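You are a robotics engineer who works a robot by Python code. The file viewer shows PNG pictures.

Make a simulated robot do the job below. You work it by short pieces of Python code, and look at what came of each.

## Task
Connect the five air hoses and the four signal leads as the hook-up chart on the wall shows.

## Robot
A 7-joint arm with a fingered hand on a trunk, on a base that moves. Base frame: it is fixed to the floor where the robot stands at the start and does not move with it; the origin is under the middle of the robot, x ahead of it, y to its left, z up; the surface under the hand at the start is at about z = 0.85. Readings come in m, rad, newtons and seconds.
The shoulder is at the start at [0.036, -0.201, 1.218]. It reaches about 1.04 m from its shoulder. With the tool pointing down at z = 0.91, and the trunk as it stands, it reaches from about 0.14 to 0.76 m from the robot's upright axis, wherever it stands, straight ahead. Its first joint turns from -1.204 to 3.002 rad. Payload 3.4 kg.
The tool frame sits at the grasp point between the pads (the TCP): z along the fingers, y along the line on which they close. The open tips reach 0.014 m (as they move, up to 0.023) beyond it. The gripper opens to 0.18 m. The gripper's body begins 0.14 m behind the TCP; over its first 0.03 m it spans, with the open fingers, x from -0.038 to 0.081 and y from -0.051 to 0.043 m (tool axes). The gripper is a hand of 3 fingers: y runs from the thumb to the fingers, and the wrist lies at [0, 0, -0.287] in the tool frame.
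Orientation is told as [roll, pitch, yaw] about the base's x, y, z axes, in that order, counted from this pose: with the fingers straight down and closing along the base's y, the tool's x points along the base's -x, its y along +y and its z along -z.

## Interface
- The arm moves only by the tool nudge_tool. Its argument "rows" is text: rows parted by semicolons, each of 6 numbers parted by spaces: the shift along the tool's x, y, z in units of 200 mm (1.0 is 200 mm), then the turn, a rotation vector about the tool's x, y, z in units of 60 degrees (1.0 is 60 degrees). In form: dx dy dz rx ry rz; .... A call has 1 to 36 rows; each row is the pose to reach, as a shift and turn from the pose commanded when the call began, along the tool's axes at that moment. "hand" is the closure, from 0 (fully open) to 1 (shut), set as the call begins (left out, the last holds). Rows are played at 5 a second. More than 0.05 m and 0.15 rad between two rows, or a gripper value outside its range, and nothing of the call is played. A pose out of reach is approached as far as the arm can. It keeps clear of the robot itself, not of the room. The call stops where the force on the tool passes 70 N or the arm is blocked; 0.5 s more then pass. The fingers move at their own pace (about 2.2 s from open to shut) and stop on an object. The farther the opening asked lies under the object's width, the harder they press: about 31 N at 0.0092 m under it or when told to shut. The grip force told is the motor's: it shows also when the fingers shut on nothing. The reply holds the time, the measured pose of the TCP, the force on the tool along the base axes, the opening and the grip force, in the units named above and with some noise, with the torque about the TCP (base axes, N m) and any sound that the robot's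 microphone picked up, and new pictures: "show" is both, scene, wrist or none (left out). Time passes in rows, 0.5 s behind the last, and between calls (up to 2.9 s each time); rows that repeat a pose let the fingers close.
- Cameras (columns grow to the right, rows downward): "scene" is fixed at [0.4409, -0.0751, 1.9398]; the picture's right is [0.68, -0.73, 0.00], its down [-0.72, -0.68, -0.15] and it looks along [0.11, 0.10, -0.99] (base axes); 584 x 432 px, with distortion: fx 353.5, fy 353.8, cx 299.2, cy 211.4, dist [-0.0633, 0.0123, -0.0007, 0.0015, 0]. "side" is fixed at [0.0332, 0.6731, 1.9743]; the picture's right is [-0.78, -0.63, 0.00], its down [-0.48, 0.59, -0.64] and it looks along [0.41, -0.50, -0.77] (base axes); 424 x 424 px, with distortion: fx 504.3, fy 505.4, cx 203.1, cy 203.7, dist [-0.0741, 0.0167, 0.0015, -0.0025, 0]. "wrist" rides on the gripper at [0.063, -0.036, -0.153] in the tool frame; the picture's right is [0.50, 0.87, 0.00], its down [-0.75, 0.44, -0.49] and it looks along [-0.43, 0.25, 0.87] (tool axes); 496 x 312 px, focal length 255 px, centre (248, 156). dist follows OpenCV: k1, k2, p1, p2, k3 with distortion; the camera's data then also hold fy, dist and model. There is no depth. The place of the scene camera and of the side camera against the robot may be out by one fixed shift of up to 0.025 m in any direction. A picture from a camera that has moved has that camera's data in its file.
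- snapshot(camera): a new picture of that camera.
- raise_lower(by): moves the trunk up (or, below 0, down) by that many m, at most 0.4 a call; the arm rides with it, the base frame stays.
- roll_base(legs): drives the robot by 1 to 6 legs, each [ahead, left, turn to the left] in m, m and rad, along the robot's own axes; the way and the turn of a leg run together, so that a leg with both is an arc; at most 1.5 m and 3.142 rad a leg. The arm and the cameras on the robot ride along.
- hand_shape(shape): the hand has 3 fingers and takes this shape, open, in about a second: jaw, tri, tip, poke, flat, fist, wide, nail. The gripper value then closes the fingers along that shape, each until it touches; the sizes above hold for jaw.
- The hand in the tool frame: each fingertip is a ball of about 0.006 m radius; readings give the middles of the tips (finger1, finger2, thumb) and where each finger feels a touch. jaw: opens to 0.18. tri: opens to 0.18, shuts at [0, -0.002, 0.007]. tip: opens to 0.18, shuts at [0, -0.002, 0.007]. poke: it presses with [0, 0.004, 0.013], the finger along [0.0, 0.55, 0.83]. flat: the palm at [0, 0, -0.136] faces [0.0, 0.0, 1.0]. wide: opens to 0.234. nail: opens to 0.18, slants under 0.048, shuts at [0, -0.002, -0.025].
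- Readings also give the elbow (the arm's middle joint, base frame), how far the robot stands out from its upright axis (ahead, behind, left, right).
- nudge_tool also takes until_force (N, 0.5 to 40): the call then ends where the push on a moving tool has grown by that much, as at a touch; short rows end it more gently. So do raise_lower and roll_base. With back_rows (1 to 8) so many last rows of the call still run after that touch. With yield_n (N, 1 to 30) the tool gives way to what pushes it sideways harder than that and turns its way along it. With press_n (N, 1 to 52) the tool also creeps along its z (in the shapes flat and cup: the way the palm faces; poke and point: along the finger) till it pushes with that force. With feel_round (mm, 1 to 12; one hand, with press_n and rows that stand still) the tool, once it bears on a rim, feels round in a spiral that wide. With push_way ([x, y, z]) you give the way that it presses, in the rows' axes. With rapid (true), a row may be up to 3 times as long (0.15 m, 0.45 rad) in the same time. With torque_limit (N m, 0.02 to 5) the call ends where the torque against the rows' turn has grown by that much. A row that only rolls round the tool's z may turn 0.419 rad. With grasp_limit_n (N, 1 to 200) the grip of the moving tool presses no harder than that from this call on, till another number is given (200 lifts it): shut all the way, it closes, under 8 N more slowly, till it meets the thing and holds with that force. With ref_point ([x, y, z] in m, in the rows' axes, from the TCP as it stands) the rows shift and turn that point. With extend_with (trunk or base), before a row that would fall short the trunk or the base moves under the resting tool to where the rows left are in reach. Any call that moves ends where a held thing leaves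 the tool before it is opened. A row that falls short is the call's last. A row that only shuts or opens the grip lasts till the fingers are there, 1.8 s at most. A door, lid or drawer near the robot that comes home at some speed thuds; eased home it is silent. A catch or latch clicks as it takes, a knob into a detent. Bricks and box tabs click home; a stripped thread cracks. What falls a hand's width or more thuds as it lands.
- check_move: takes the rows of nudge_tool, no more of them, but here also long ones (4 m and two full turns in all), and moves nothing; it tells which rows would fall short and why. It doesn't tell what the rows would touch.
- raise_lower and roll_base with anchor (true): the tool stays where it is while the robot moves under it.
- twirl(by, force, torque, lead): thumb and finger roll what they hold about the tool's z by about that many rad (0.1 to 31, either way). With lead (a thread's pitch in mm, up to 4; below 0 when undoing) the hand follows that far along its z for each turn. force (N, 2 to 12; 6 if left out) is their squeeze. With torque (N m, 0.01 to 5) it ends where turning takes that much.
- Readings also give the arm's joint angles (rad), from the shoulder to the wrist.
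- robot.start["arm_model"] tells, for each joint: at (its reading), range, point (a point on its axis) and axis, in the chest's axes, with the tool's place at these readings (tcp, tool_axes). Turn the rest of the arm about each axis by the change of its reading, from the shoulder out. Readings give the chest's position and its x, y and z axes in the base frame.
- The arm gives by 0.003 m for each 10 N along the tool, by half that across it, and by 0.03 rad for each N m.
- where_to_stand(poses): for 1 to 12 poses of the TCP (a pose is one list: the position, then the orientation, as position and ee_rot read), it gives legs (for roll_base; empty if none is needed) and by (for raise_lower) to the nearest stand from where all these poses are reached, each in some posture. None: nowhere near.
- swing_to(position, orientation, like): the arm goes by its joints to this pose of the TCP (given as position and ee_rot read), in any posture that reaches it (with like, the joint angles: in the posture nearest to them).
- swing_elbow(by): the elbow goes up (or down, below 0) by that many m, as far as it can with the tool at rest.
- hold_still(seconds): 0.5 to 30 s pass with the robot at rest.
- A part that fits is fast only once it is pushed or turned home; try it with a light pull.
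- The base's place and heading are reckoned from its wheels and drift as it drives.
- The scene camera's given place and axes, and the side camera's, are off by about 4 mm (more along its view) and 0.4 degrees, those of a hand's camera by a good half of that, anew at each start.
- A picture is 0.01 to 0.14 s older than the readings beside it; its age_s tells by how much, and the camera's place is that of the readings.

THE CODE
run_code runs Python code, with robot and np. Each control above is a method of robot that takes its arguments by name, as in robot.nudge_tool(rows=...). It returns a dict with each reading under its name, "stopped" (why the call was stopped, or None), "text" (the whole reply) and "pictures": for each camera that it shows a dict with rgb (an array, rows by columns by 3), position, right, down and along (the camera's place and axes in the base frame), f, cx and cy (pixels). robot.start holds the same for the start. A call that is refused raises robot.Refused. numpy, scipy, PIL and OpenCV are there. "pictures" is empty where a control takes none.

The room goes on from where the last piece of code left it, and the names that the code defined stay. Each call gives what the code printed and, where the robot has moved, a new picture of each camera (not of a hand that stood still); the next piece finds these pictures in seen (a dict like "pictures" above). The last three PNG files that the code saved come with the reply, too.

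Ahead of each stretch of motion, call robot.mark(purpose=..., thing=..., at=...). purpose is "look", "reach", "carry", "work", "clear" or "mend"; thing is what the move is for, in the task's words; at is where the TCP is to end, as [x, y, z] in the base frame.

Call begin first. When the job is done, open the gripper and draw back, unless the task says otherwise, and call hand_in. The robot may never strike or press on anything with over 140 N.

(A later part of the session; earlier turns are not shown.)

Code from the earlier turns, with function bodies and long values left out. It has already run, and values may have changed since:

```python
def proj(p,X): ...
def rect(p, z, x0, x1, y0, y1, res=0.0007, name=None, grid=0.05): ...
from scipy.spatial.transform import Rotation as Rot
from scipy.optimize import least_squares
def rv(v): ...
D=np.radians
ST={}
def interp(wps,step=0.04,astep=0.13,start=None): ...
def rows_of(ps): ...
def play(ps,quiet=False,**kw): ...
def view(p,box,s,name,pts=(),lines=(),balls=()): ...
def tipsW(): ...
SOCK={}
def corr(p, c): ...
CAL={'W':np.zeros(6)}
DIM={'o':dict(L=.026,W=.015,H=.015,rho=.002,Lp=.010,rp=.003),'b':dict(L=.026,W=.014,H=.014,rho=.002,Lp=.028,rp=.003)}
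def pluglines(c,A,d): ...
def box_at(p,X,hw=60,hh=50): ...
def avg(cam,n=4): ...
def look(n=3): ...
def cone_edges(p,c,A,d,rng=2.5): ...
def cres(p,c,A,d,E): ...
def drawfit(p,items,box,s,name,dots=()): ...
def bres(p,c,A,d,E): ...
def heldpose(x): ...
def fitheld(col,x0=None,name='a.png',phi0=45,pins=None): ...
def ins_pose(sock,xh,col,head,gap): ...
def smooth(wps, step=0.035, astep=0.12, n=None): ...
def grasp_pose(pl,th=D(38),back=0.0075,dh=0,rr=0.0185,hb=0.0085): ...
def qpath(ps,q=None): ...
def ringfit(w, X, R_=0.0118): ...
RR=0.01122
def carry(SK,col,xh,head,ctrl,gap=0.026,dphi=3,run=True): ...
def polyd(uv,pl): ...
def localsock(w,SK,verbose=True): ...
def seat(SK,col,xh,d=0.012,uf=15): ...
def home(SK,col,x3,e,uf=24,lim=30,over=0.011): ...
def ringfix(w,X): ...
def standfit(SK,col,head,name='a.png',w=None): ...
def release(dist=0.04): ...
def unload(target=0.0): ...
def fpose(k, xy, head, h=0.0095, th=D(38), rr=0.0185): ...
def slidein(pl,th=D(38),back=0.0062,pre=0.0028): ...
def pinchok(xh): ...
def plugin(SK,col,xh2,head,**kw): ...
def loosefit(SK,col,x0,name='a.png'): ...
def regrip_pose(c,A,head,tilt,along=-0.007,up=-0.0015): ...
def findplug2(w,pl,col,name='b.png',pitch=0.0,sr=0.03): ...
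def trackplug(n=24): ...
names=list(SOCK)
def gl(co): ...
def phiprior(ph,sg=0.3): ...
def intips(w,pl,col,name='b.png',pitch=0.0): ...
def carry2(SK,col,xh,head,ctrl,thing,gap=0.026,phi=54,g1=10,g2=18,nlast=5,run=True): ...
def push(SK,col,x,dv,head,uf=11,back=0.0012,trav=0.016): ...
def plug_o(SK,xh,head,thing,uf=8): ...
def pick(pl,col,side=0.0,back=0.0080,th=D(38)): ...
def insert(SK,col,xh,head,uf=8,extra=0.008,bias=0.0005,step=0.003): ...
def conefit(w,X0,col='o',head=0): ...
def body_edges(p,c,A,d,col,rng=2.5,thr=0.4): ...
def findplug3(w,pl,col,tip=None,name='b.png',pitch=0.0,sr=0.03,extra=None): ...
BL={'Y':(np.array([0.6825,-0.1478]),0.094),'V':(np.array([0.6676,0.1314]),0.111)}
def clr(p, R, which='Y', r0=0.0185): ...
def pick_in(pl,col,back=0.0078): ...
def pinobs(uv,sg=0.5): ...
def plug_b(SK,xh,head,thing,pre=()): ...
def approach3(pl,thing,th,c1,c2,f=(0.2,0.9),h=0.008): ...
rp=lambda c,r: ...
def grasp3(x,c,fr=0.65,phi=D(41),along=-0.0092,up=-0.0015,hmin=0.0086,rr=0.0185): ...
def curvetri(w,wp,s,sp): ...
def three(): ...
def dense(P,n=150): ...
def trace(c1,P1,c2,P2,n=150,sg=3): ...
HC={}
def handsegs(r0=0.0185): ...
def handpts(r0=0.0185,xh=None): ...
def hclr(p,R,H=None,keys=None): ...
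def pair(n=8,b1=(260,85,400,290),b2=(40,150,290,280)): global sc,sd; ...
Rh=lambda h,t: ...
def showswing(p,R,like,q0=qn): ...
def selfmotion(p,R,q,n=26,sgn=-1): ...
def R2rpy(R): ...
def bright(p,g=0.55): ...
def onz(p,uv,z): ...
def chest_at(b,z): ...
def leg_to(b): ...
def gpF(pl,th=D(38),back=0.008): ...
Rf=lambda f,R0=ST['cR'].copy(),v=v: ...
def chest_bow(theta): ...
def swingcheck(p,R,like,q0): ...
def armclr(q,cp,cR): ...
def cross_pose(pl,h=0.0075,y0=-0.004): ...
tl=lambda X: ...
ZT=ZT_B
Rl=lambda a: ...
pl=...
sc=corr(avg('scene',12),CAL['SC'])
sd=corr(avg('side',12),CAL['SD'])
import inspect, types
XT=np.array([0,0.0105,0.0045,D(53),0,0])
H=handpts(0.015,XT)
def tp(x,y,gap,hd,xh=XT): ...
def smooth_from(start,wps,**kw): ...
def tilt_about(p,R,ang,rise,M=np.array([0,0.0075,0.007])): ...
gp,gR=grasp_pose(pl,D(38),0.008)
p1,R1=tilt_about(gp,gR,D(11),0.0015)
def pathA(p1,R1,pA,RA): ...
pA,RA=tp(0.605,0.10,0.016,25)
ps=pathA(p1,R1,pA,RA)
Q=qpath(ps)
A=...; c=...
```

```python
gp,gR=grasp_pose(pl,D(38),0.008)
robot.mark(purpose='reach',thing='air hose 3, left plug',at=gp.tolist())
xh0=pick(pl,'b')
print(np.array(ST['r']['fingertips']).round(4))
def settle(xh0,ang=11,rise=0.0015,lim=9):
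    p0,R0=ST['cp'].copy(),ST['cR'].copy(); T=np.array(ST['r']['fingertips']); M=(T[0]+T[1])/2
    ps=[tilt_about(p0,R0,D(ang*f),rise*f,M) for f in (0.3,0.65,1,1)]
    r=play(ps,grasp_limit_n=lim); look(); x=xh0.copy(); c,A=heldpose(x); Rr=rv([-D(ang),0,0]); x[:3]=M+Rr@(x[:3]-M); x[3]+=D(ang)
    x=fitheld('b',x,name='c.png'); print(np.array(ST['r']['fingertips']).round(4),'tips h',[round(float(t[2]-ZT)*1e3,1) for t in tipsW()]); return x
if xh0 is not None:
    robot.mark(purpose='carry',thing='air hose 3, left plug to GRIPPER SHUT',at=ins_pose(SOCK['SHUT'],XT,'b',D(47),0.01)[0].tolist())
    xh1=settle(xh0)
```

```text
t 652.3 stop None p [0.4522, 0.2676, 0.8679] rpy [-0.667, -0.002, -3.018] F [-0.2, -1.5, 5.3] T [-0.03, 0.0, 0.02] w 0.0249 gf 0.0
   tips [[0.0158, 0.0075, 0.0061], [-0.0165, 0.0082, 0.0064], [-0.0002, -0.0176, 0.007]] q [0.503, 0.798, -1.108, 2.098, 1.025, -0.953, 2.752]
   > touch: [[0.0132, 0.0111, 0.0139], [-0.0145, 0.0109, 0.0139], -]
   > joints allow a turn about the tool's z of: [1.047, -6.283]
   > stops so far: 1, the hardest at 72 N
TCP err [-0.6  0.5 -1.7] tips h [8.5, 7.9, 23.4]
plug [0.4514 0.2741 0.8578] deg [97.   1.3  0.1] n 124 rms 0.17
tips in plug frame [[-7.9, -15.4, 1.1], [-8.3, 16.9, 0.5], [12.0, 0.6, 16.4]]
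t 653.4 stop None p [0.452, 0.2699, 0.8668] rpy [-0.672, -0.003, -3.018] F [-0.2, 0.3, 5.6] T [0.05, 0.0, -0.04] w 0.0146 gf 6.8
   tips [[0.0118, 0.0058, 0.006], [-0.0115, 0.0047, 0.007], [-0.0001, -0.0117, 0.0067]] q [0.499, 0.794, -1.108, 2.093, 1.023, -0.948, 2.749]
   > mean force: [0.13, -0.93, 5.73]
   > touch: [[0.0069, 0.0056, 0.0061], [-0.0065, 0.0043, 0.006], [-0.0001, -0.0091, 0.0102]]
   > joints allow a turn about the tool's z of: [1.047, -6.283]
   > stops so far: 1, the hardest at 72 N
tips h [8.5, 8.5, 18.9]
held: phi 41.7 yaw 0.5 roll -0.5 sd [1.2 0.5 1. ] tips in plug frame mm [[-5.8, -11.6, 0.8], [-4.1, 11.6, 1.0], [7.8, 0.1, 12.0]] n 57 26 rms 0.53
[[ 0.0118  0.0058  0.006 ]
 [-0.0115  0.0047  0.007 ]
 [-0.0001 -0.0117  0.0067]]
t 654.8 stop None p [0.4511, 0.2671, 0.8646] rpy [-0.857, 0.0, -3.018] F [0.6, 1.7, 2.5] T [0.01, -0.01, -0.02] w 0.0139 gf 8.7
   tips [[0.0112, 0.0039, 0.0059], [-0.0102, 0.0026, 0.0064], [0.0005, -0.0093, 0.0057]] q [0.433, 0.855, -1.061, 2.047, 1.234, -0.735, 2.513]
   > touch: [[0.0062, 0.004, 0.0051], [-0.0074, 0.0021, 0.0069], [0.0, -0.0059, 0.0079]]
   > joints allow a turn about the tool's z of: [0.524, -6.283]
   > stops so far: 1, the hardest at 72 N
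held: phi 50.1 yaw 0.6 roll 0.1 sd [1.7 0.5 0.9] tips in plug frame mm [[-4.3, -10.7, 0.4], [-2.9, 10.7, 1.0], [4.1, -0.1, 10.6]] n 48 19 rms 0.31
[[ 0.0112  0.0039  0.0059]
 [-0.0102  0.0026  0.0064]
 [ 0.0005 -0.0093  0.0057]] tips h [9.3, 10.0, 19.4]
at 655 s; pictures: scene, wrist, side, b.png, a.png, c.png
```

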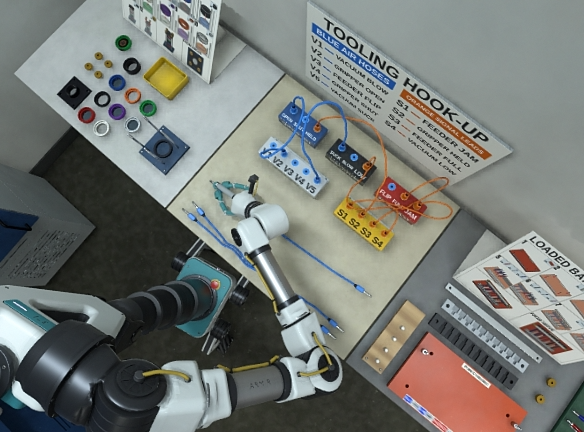

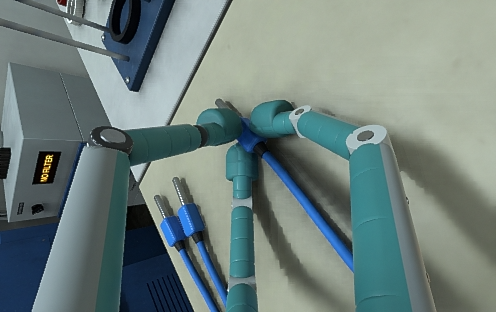

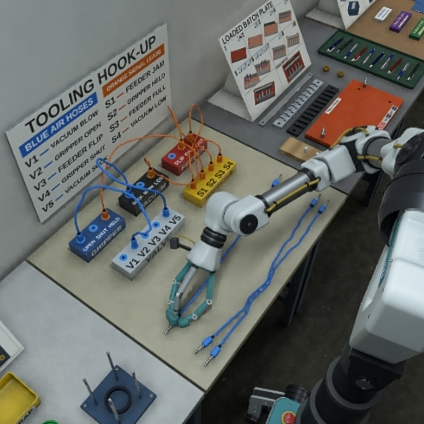

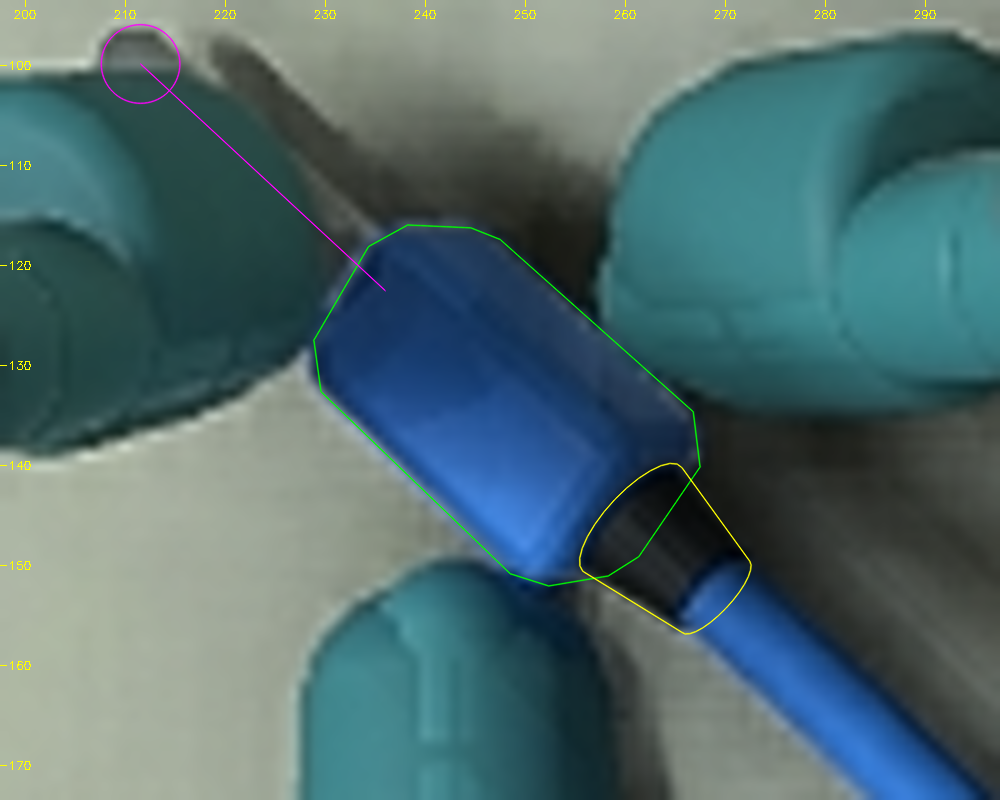

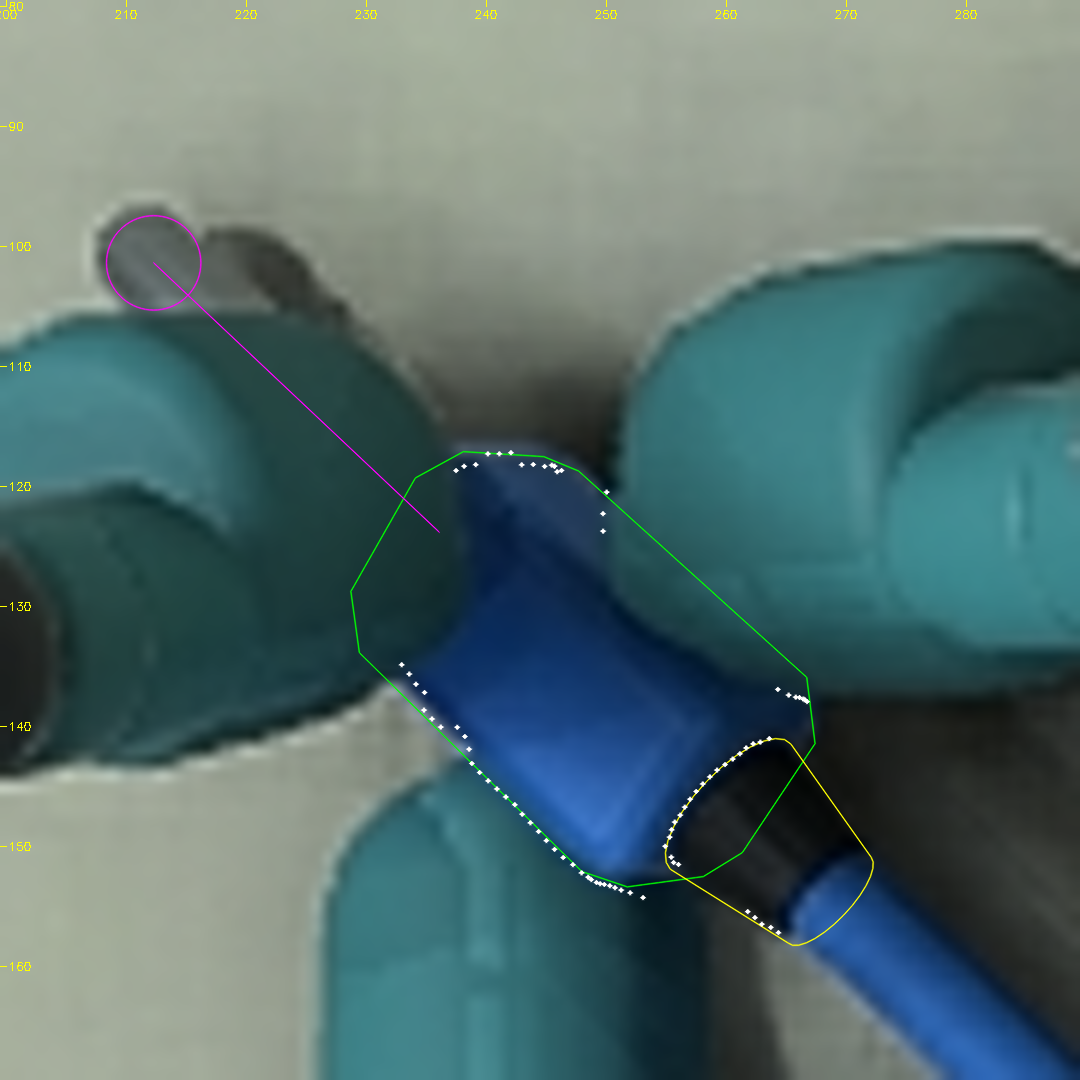

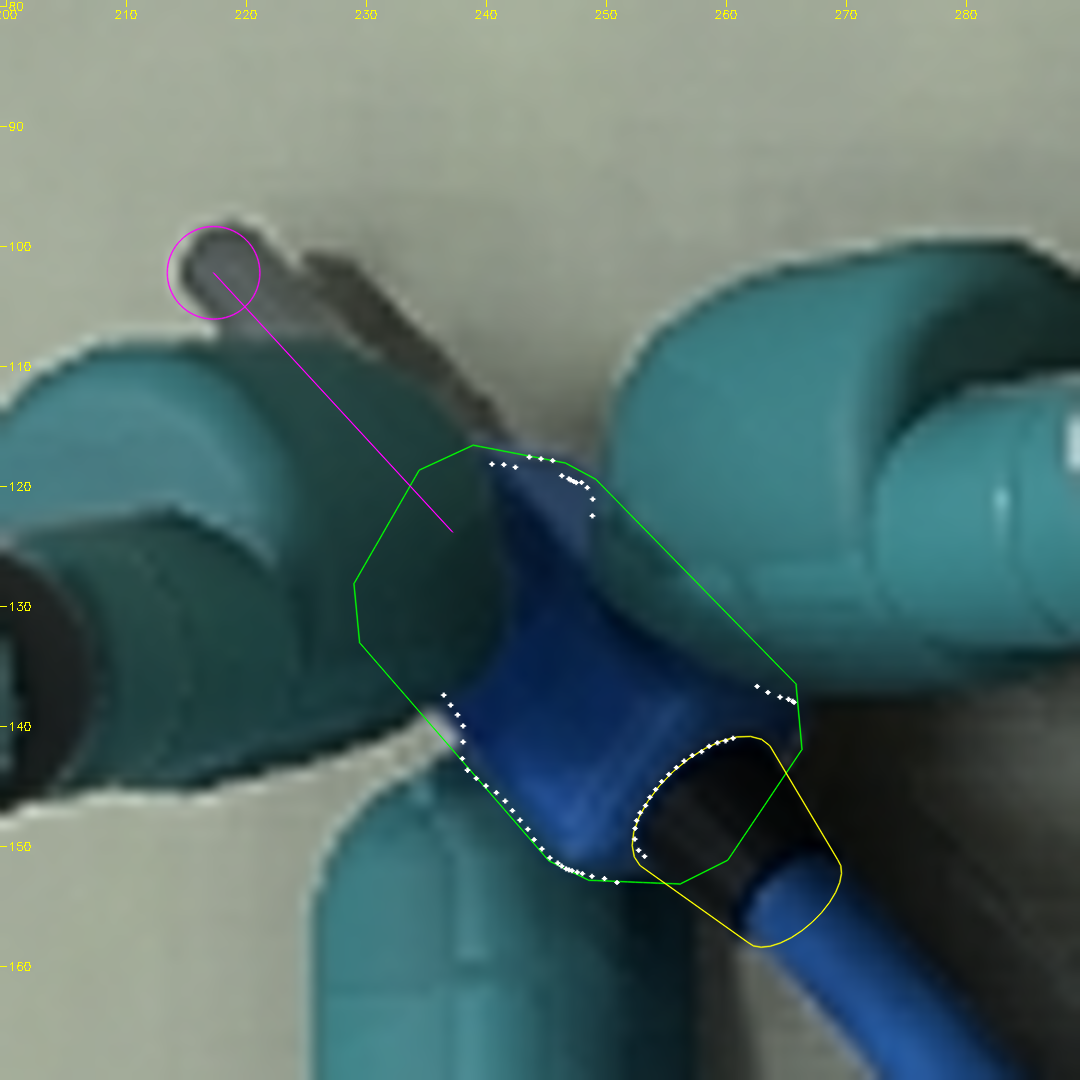

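```python
xa=xh1.copy(); xa[3]=D(52); xa[4:]=0
pA,RA=tp(0.603,0.104,0.016,25,xa); ps=pathA(ST['cp'].copy(),ST['cR'].copy(),pA,RA)
t=robot.check_move(rows=rows_of(ps))['text']; print(t[:100])
if t.startswith('every row'):
    r=play(ps+[ps[-1]],grasp_limit_n=10); w=look(4); xh2=fitheld('b',xh1,name='a.png')
    view(w,(0,0,496,312),3,'b.png',pts=[SOCK[n] for n in names if np.dot(SOCK[n]-w['position'],w['along'])>0.05])
```

```text
every row is in reach
fingertips at the last pose, as now bent (base frame): [[0.6, 0.112, 0.952], [
t 659.4 stop None p [0.5985, 0.0997, 0.954] rpy [0.659, 0.0, -1.133] F [-0.7, -0.4, -0.5] T [0.04, -0.03, 0.01] w 0.011 gf 9.8
   tips [[0.0112, 0.0069, 0.0056], [-0.0113, 0.0043, 0.0065], [-0.0009, -0.0054, 0.0057]] q [0.771, 1.121, -1.449, 2.292, 0.264, -1.086, 1.271]
   > touch: [[0.007, 0.0064, 0.0069], [-0.0077, 0.0047, 0.0064], [0.0004, -0.0018, 0.0087]]
   > joints allow a turn about the tool's z of: [3.142, -4.712]
   > stops so far: 1, the hardest at 72 N
held: phi 54.9 yaw -7.7 roll -0.1 sd [1.  0.5 0.8] tips in plug frame mm [[-4.2, -11.3, 0.8], [-5.0, 11.3, 2.4], [1.2, 1.6, 10.8]] n 57 41 rms 1.44
at 660 s; pictures: scene, wrist, side, a.png, b.png
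```

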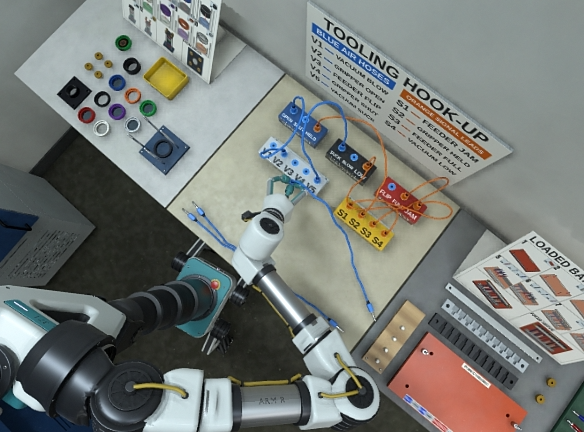

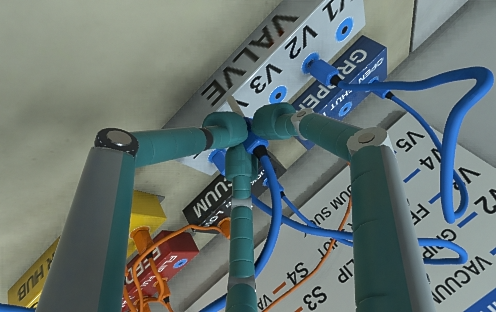

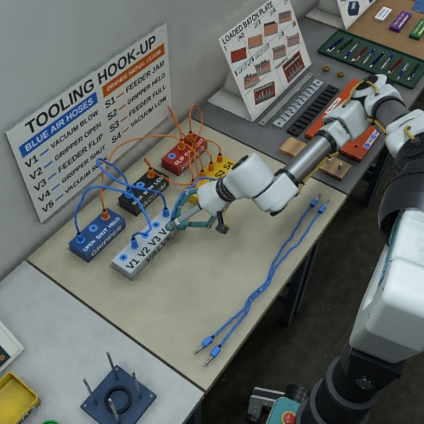

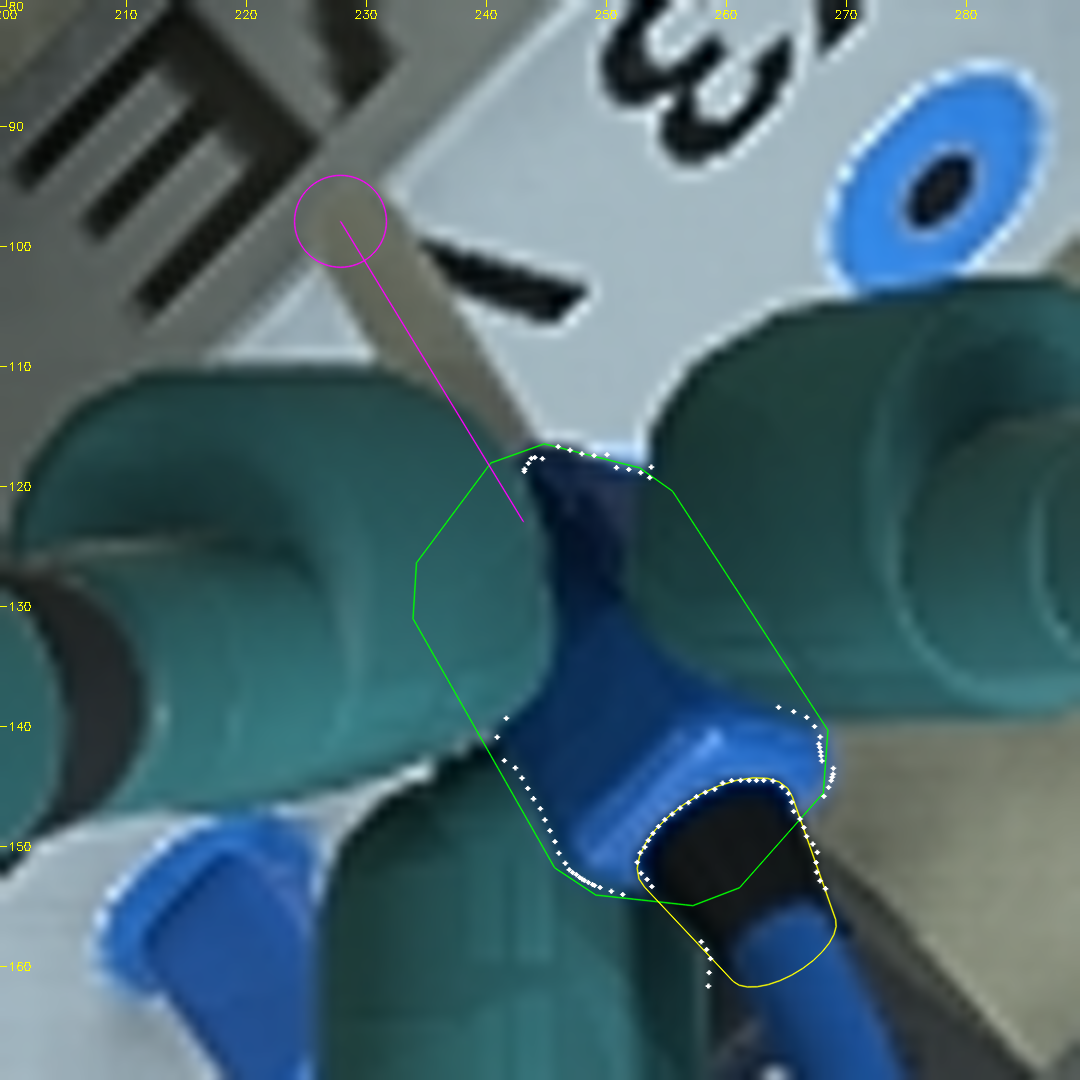

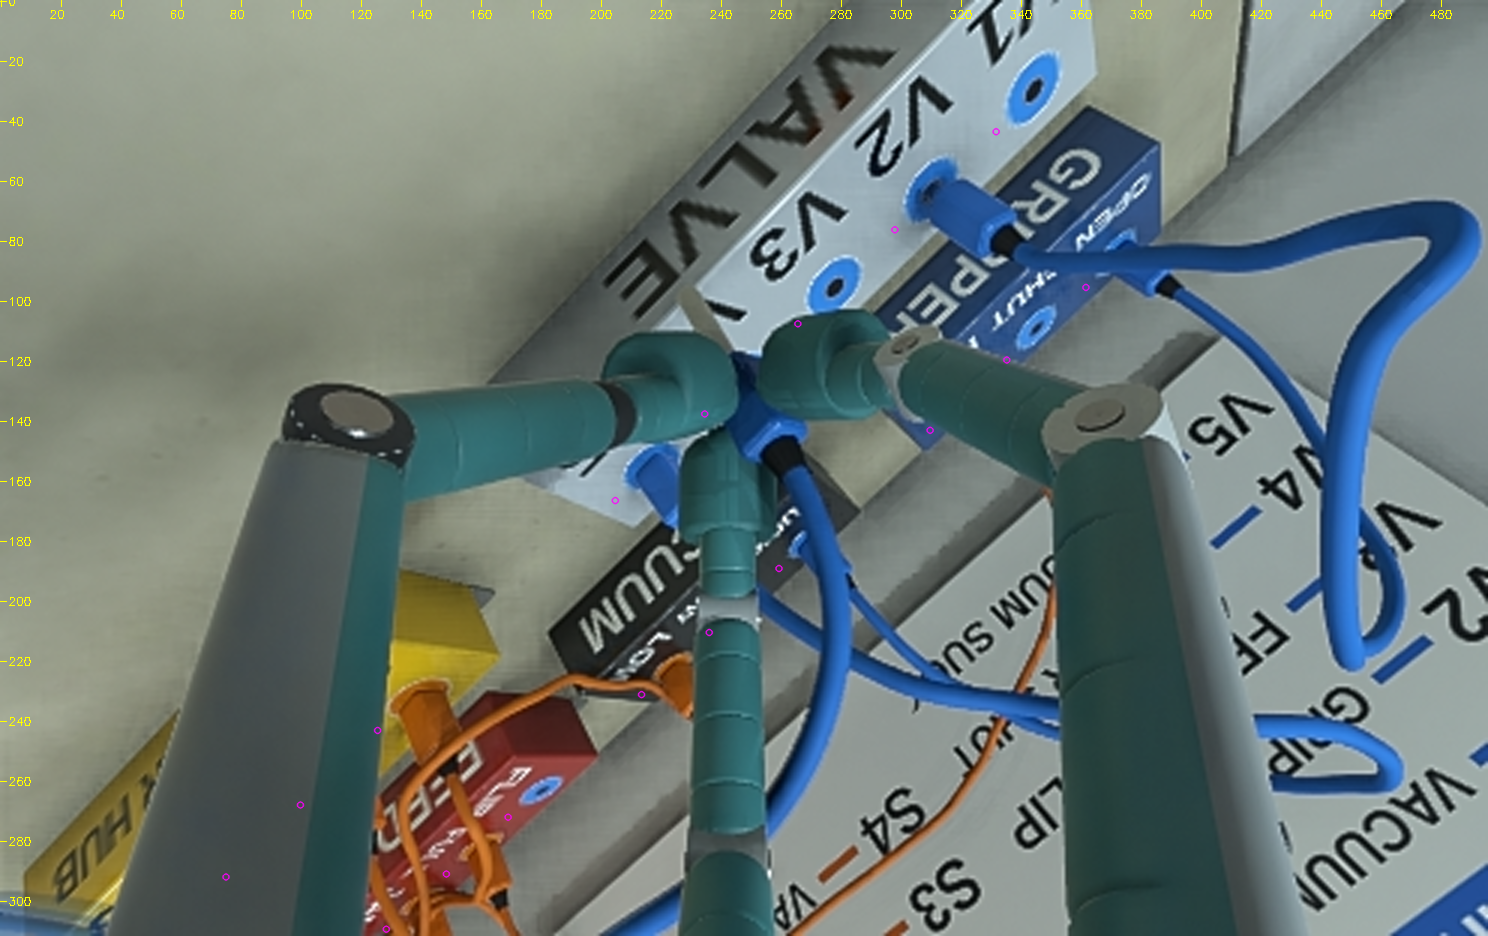

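```python
wA=w
obs={'V1':(344,30),'V3':(278,96),'SHUT':(345,109),'FLIP':(180.5,263.5)}
for n,uv in obs.items():
    X=onz(w,np.array(uv,float),SOCK[n][2]); o=ringfit(w,X); o2=ringfix(w,X); print(n,((X-SOCK[n])*1e3).round(1),None if o is None else (((o[0][:2]-SOCK[n][:2])*1e3).round(1),round(o[0][2]*1e3,2),o[1]),None if o2 is None else (((o2[0]-SOCK[n])*1e3).round(1),o2[1]))
    if o2 is not None: obs[n]=proj(w,o2[0])
print(RR)
C0=np.array([0.7,0.13,0.8905])
def Tr(t,X): return (np.array(X)-C0)@rv([0,0,t[3]]).T+C0+t[:3]
s=least_squares(lambda t:np.r_[np.concatenate([proj(w,Tr(t,SOCK[n]))-obs[n] for n in obs]),t[2]/0.003*0.3],np.zeros(4),x_scale=[.001,.001,.001,.01]); print(s.x,s.fun.round(2))
TREG=s.x; print(((Tr(TREG,[0.34,0.26,0.857])-[0.34,0.26,0.857])*1e3).round(1))
view(w,(280,10,400,120),9,'a.png',pts=[Tr(TREG,SOCK[n]) for n in ('V1','V2','V3','OPEN','SHUT')])
```

```text
V1 [-2.4 15.9  0. ] None (array([-3. , 15.5,  0. ]), 24)
V3 [-0.1 16.9  0. ] (array([-1.5, 16.9]), np.float64(11.37), np.int64(21)) (array([-1.6, 17. ,  0. ]), 37)
SHUT [-4.4 18.5  0. ] (array([-4.9, 18.4]), np.float64(10.61), np.int64(50)) (array([-4.2, 18.5,  0. ]), 41)
FLIP [ 5.  20.8  0. ] (array([ 2.4, 21.7]), np.float64(10.43), np.int64(34)) (array([ 3.4, 20.8,  0. ]), 24)
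0.01122
[ 0.00039006  0.01763474 -0.00139373  0.0185771 ] [ 0.26 -0.24 -0.19  0.34 -0.05  0.18 -0.07 -0.34 -0.14]
[-2.  10.9 -1.4]
at 660 s; pictures: a.png
```

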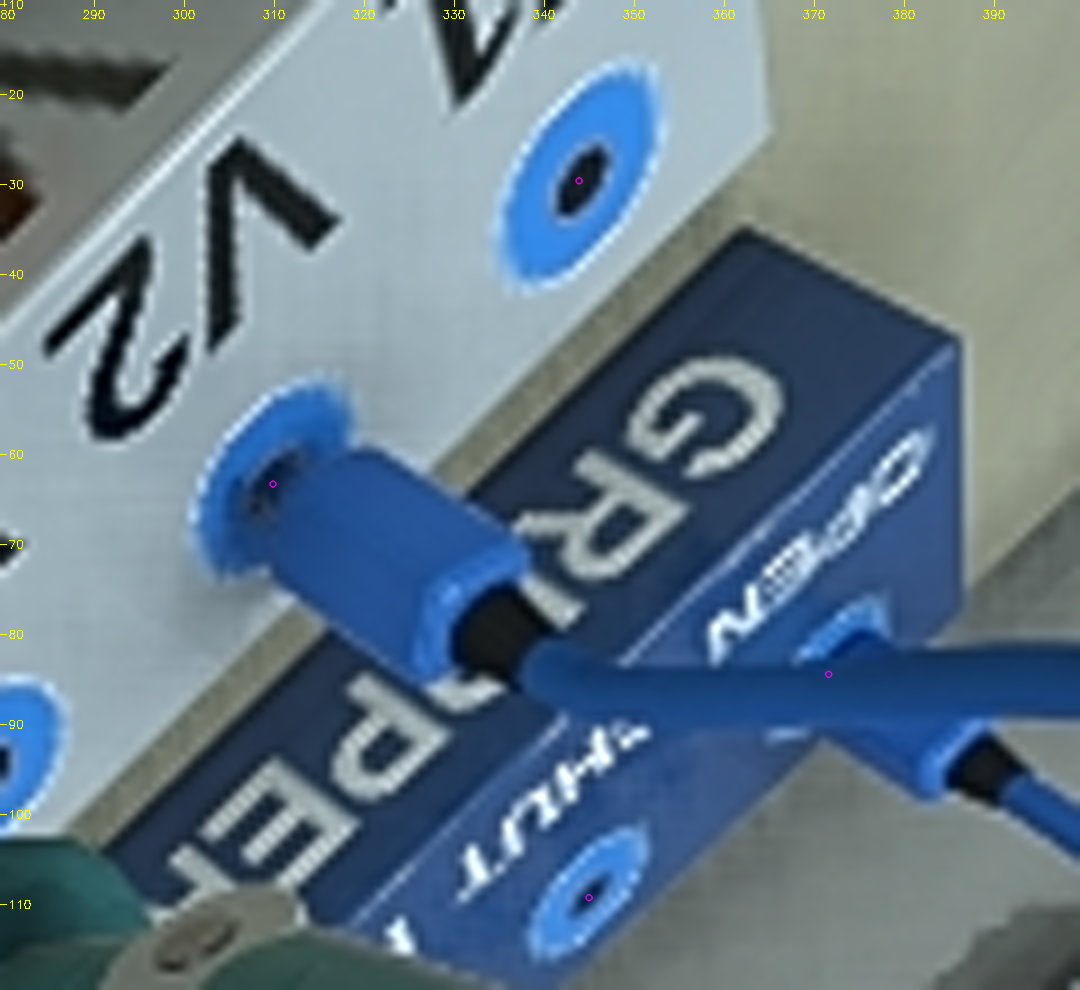

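```python
s=least_squares(lambda t:np.r_[np.concatenate([proj(w,Tr(t,SOCK[n]))-obs[n] for n in obs]),t[2]/0.001*0.3],np.zeros(4),x_scale=[.001,.001,.001,.01]); print(s.x,s.fun.round(2)); TREG=s.x.copy()
import copy
OLD=dict(SOCK=copy.deepcopy(SOCK),HC=copy.deepcopy(HC),BL=copy.deepcopy(BL),CAL=copy.deepcopy(CAL))
for n in SOCK: SOCK[n]=Tr(TREG,OLD['SOCK'][n])
for k in HC: HC[k]=Tr(TREG,OLD['HC'][k])
def reg(p):
    q=dict(p); Rz=rv([0,0,TREG[3]]); q['position']=Tr(TREG,p['position'])
    for k in ('right','down','along'): q[k]=Rz@np.array(p[k])
    return q
def pair(n=8,b1=(260,85,400,290),b2=(40,150,290,280),s=5):
    global sc,sd
    sc=reg(corr(avg('scene',n),CAL['SC'])); sd=reg(corr(avg('side',n),CAL['SD'])); ST['scene'],ST['side']=sc,sd
    view(sc,b1,s,'a.png'); view(sd,b2,s,'b.png')
def top(z=0.857,box=(0.28,0.92,-0.36,0.40),res=0.0007,cams=('scene','side')):
    for cam,nm in zip(cams,('t1.png','t2.png')):
        p=reg(corr(avg(cam,6),CAL['SC' if cam=='scene' else 'SD'])); ST[cam]=p; rect(p,z,*box,res=res,name=nm)
def standfit2(w,SK,col,head,g0,name):
    S=SOCK[SK]; d=DIM[col]; x=np.array([g0,head,0,0])
    def pose(x):
        a=np.array([0,0,-1.]); up=-np.array([np.cos(x[1]),np.sin(x[1]),0]); A=rv([x[2],x[3],0])@np.stack([a,np.cross(up,a),up],1)
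        return S-A[:,0]*(x[0]+d['L']/2),A
    for it in range(5):
        c,A=pose(x); E=(body_edges(w,c,A,d,col,rng=2),cone_edges(w,c,A,d,rng=3))
        x=least_squares(lambda y:np.r_[0.3*bres(w,*pose(y),d,E[0]),cres(w,*pose(y),d,E[1]),(y[1]-head)/0.2,y[2:]/0.005],x,x_scale=[.001,.05,.02,.02],loss='soft_l1',f_scale=0.4).x
    print(SK,'gap mm',round(x[0]*1e3,1),np.degrees(x[1:]).round(1)); c,A=pose(x)
    if name: drawfit(w,[(c,A,d)],box_at(w,c,50,40),10,name)
    return x
standfit2(w,'V2','b',0,0.005,'a.png'); standfit2(w,'OPEN','b',0,0.0,'b.png')
for n in SOCK: print(n,SOCK[n].round(4))
```

```text
[ 0.00023975  0.01757302 -0.00125105  0.01893553] [ 0.29 -0.27 -0.2   0.38  0.    0.19 -0.07 -0.25 -0.38]
V2 gap mm 6.0 [-8.7 -0.7 -0.1]
OPEN gap mm -0.4 [-0.3 -0.1 -0. ]
OPEN [0.7894 0.2703 0.8895]
SHUT [0.7928 0.2225 0.8896]
HELD [0.7961 0.1748 0.8895]
SUCK [0.8035 0.0761 0.8892]
BLOW [0.8069 0.0282 0.8892]
LOW [ 0.8103 -0.0196  0.8892]
FLIP [ 0.8174 -0.1183  0.8892]
FULL [ 0.8209 -0.1661  0.8892]
JAM [ 0.8243 -0.214   0.8892]
V1 [0.6614 0.2361 0.8893]
V2 [0.6646 0.1922 0.8893]
V3 [0.6678 0.1484 0.8893]
V4 [0.671  0.1046 0.8893]
V5 [0.6742 0.0607 0.8893]
S1 [ 0.6833 -0.0648  0.8893]
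S2 [ 0.6864 -0.1086  0.8892]
S3 [ 0.6896 -0.1525  0.8892]
S4 [ 0.6927 -0.1963  0.8893]
at 660 s; pictures: a.png, b.png
```

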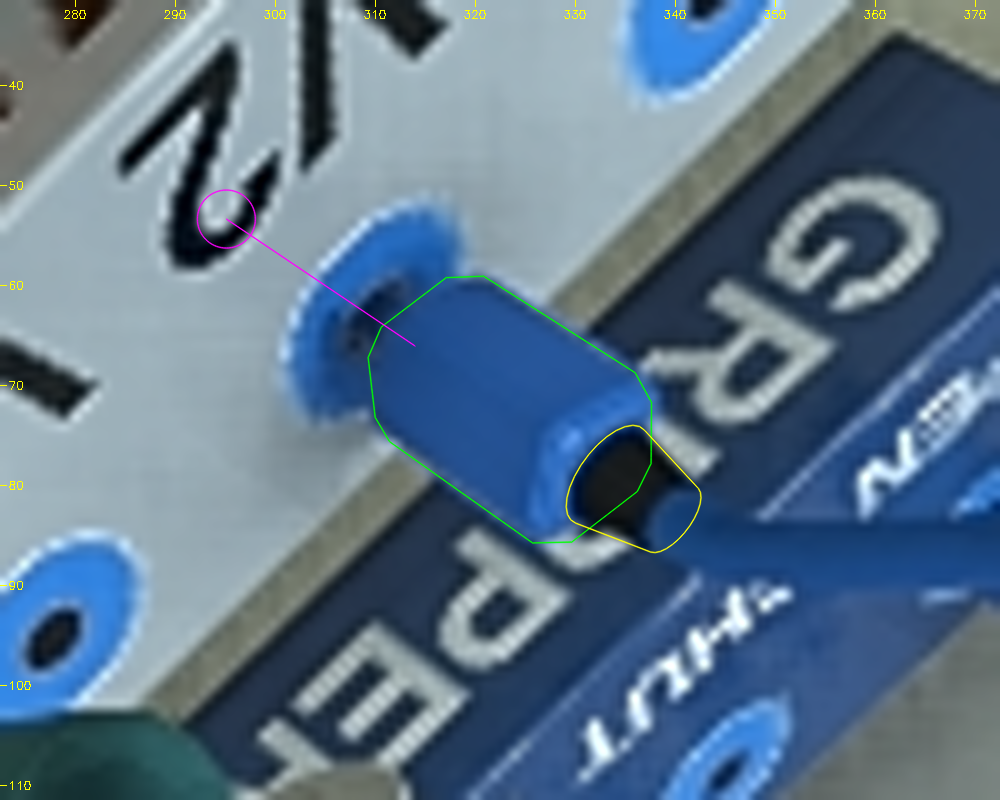

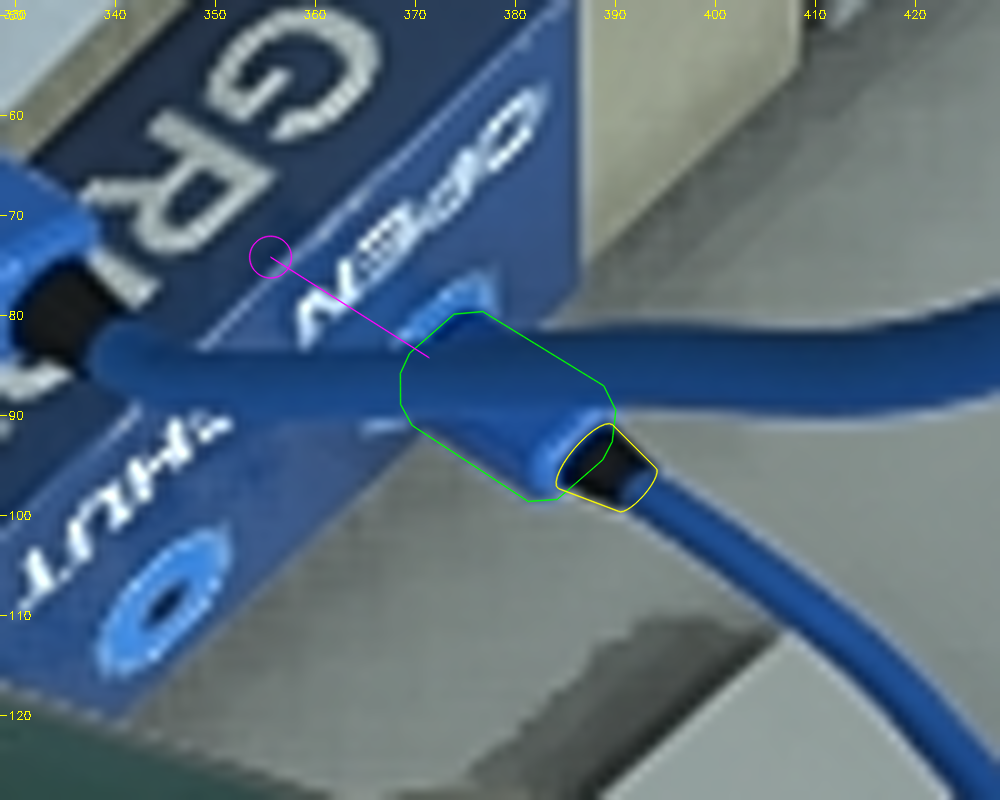

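```python
pair(b1=(250,90,410,330),b2=(60,120,300,280),s=4)
xa=xh2.copy(); xa[4]=D(-4); xa[5]=0; H=handpts(0.013,xa)
def tp(x,y,gap,hd,xh=None): return ins_pose(np.array([x,y,0.8895]),xa if xh is None else xh,'b',D(hd),gap)
S=SOCK['SHUT']
way=[tp(0.66,0.122,0.014,35),tp(0.72,0.135,0.012,42),tp(0.755,0.195,0.012,47),tp(S[0],S[1],0.012,47)]
ps=smooth(way,step=0.022)
for (p,R),(q,e,m,el) in zip(ps,qpath(ps)):
    cl=hclr(p,R,H=H); print(p.round(3),{k:cl[k] for k in ('h1','h2','o4')},q.round(2),round(e,4))
```

```text
[0.608 0.101 0.953] {'h1': (44, 'f1p'), 'h2': (34, 'f2b'), 'o4': (179, 'f2p')} [ 0.79  1.12 -1.45  2.26  0.3  -1.05  1.21] 0.0
[0.627 0.108 0.953] {'h1': (30, 'f1p'), 'h2': (16, 'f2m'), 'o4': (158, 'f2b')} [ 0.84  1.09 -1.45  2.2   0.38 -1.02  1.11] 0.0
[0.646 0.115 0.953] {'h1': (18, 'f1p'), 'h2': (-3, 'f2m'), 'o4': (137, 'f2b')} [ 0.88  1.07 -1.45  2.15  0.45 -0.99  1.02] 0.0
[0.665 0.123 0.952] {'h1': (9, 'f1p'), 'h2': (2, 'f2m'), 'o4': (116, 'f2b')} [ 0.92  1.04 -1.45  2.09  0.52 -0.96  0.93] 0.0
[0.683 0.132 0.952] {'h1': (4, 'f1p'), 'h2': (14, 'f2p'), 'o4': (95, 'f2b')} [ 0.95  1.   -1.45  2.03  0.58 -0.93  0.84] 0.0
[0.701 0.143 0.952] {'h1': (-2, 'f1p'), 'h2': (20, 'f2p'), 'o4': (74, 'f2b')} [ 0.98  0.97 -1.45  1.97  0.64 -0.91  0.77] 0.0
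[0.717 0.155 0.951] {'h1': (-8, 'f1p'), 'h2': (16, 'thp'), 'o4': (54, 'f2b')} [ 1.01  0.93 -1.45  1.9   0.7  -0.89  0.69] 0.0
[0.733 0.168 0.951] {'h1': (-6, 'f1p'), 'h2': (5, 'thp'), 'o4': (36, 'f2b')} [ 1.03  0.88 -1.45  1.84  0.74 -0.88  0.63] 0.0
[0.748 0.182 0.951] {'h1': (-1, 'f1p'), 'h2': (-5, 'thp'), 'o4': (21, 'f2b')} [ 1.05  0.84 -1.45  1.78  0.79 -0.87  0.57] 0.0
[0.763 0.196 0.951] {'h1': (4, 'palm'), 'h2': (-11, 'palm'), 'o4': (15, 'f2b')} [ 1.07  0.79 -1.45  1.71  0.83 -0.86  0.52] 0.0
[0.778 0.21  0.951] {'h1': (-4, 'palm'), 'h2': (-18, 'palm'), 'o4': (23, 'f2b')} [ 1.09  0.74 -1.44  1.64  0.86 -0.86  0.48] 0.0
[0.786 0.216 0.951] {'h1': (-6, 'palm'), 'h2': (-23, 'palm'), 'o4': (25, 'thb')} [ 1.09  0.71 -1.44  1.6   0.88 -0.85  0.46] 0.0
at 660 s; pictures: a.png, b.png
```

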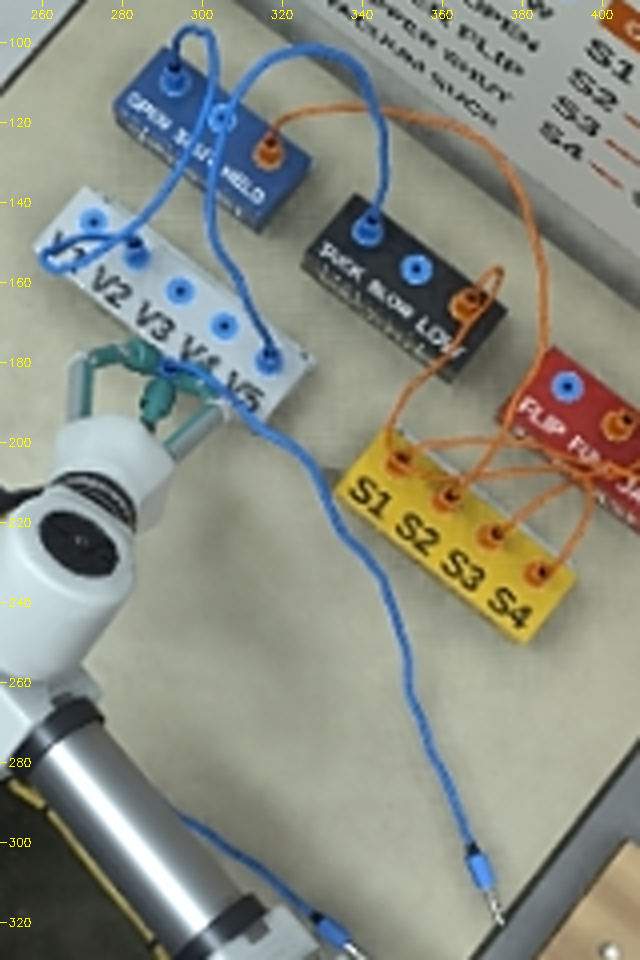

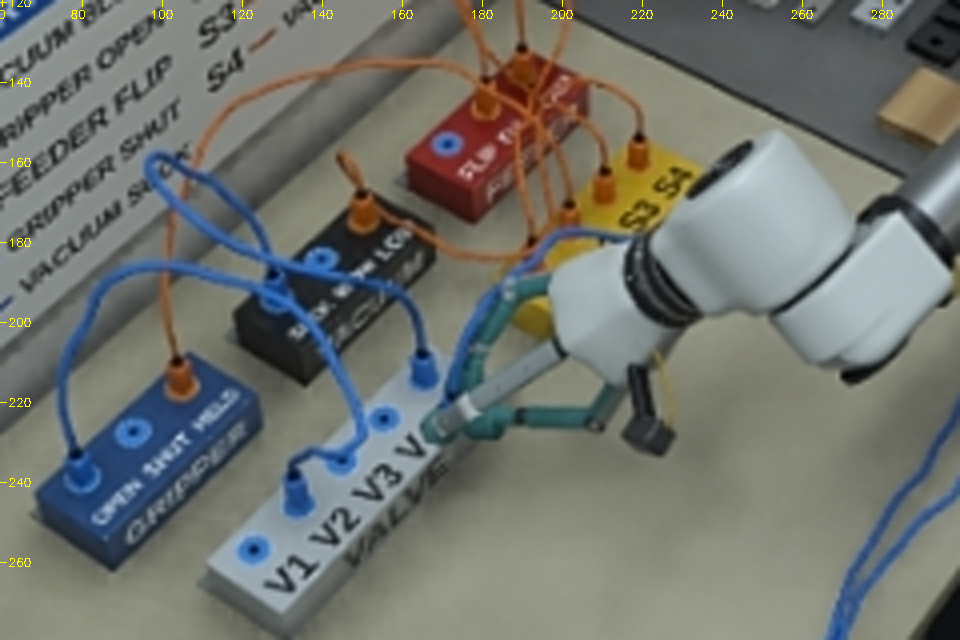

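```python
way=[tp(0.655,0.142,0.014,36),tp(0.735,0.115,0.012,42),tp(0.755,0.195,0.013,47),tp(S[0],S[1],0.013,47)]
ps=smooth(way,step=0.018)
print([ (hclr(p,R,H=H)['h1'][0],hclr(p,R,H=H)['h2'][0],hclr(p,R,H=H)['o4'][0]) for p,R in ps])
t=robot.check_move(rows=rows_of(ps))['text']; print(t[:30])
if t.startswith('every row'):
    r=play(ps+[ps[-1]]); w=look(4); xh3=fitheld('b',xh2,name='a.png'); c,A=heldpose(xh3)
    view(w,(130,20,370,220),5,'b.png',pts=[SOCK[n] for n in names if np.dot(SOCK[n]-w['position'],w['along'])>0.08],lines=pluglines(ST['p']+ST['R']@c,ST['R']@A,DIM['b']))
```

```text
[(44, 37, 181), (30, 23, 162), (19, 7, 144), (11, -8, 127), (7, 7, 109), (4, 17, 91), (1, 23, 73), (-3, 14, 56), (-7, 3, 39), (-8, -5, 25), (-2, -9, 15), (4, -11, 15), (-3, -18, 24), (-5, -22, 26)]
every row is in reach
fingerti
t 663.2 stop None p [0.7857, 0.2173, 0.9521] rpy [0.61, -0.071, -0.755] F [-0.8, 0.2, -0.1] T [0.0, -0.05, -0.05] w 0.0113 gf 10.0
   tips [[0.0105, 0.0065, 0.0061], [-0.0108, 0.0011, 0.0062], [0.0001, -0.004, 0.0038]] q [1.134, 0.717, -1.496, 1.621, 0.867, -0.848, 0.511]
   > touch: [[0.0066, 0.0045, 0.0073], [-0.0069, 0.0018, 0.0055], [-0.0018, -0.0004, 0.007]]
   > joints allow a turn about the tool's z of: [3.84, -4.363]
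   > stops so far: 1, the hardest at 72 N
held: phi 55.0 yaw -9.1 roll 0.5 sd [1.  0.5 1. ] tips in plug frame mm [[-3.7, -10.8, 0.1], [-3.9, 10.8, 4.3], [-1.2, 0.2, 9.9]] n 52 43 rms 1.64
at 663 s; pictures: scene, wrist, side, a.png, b.png
```

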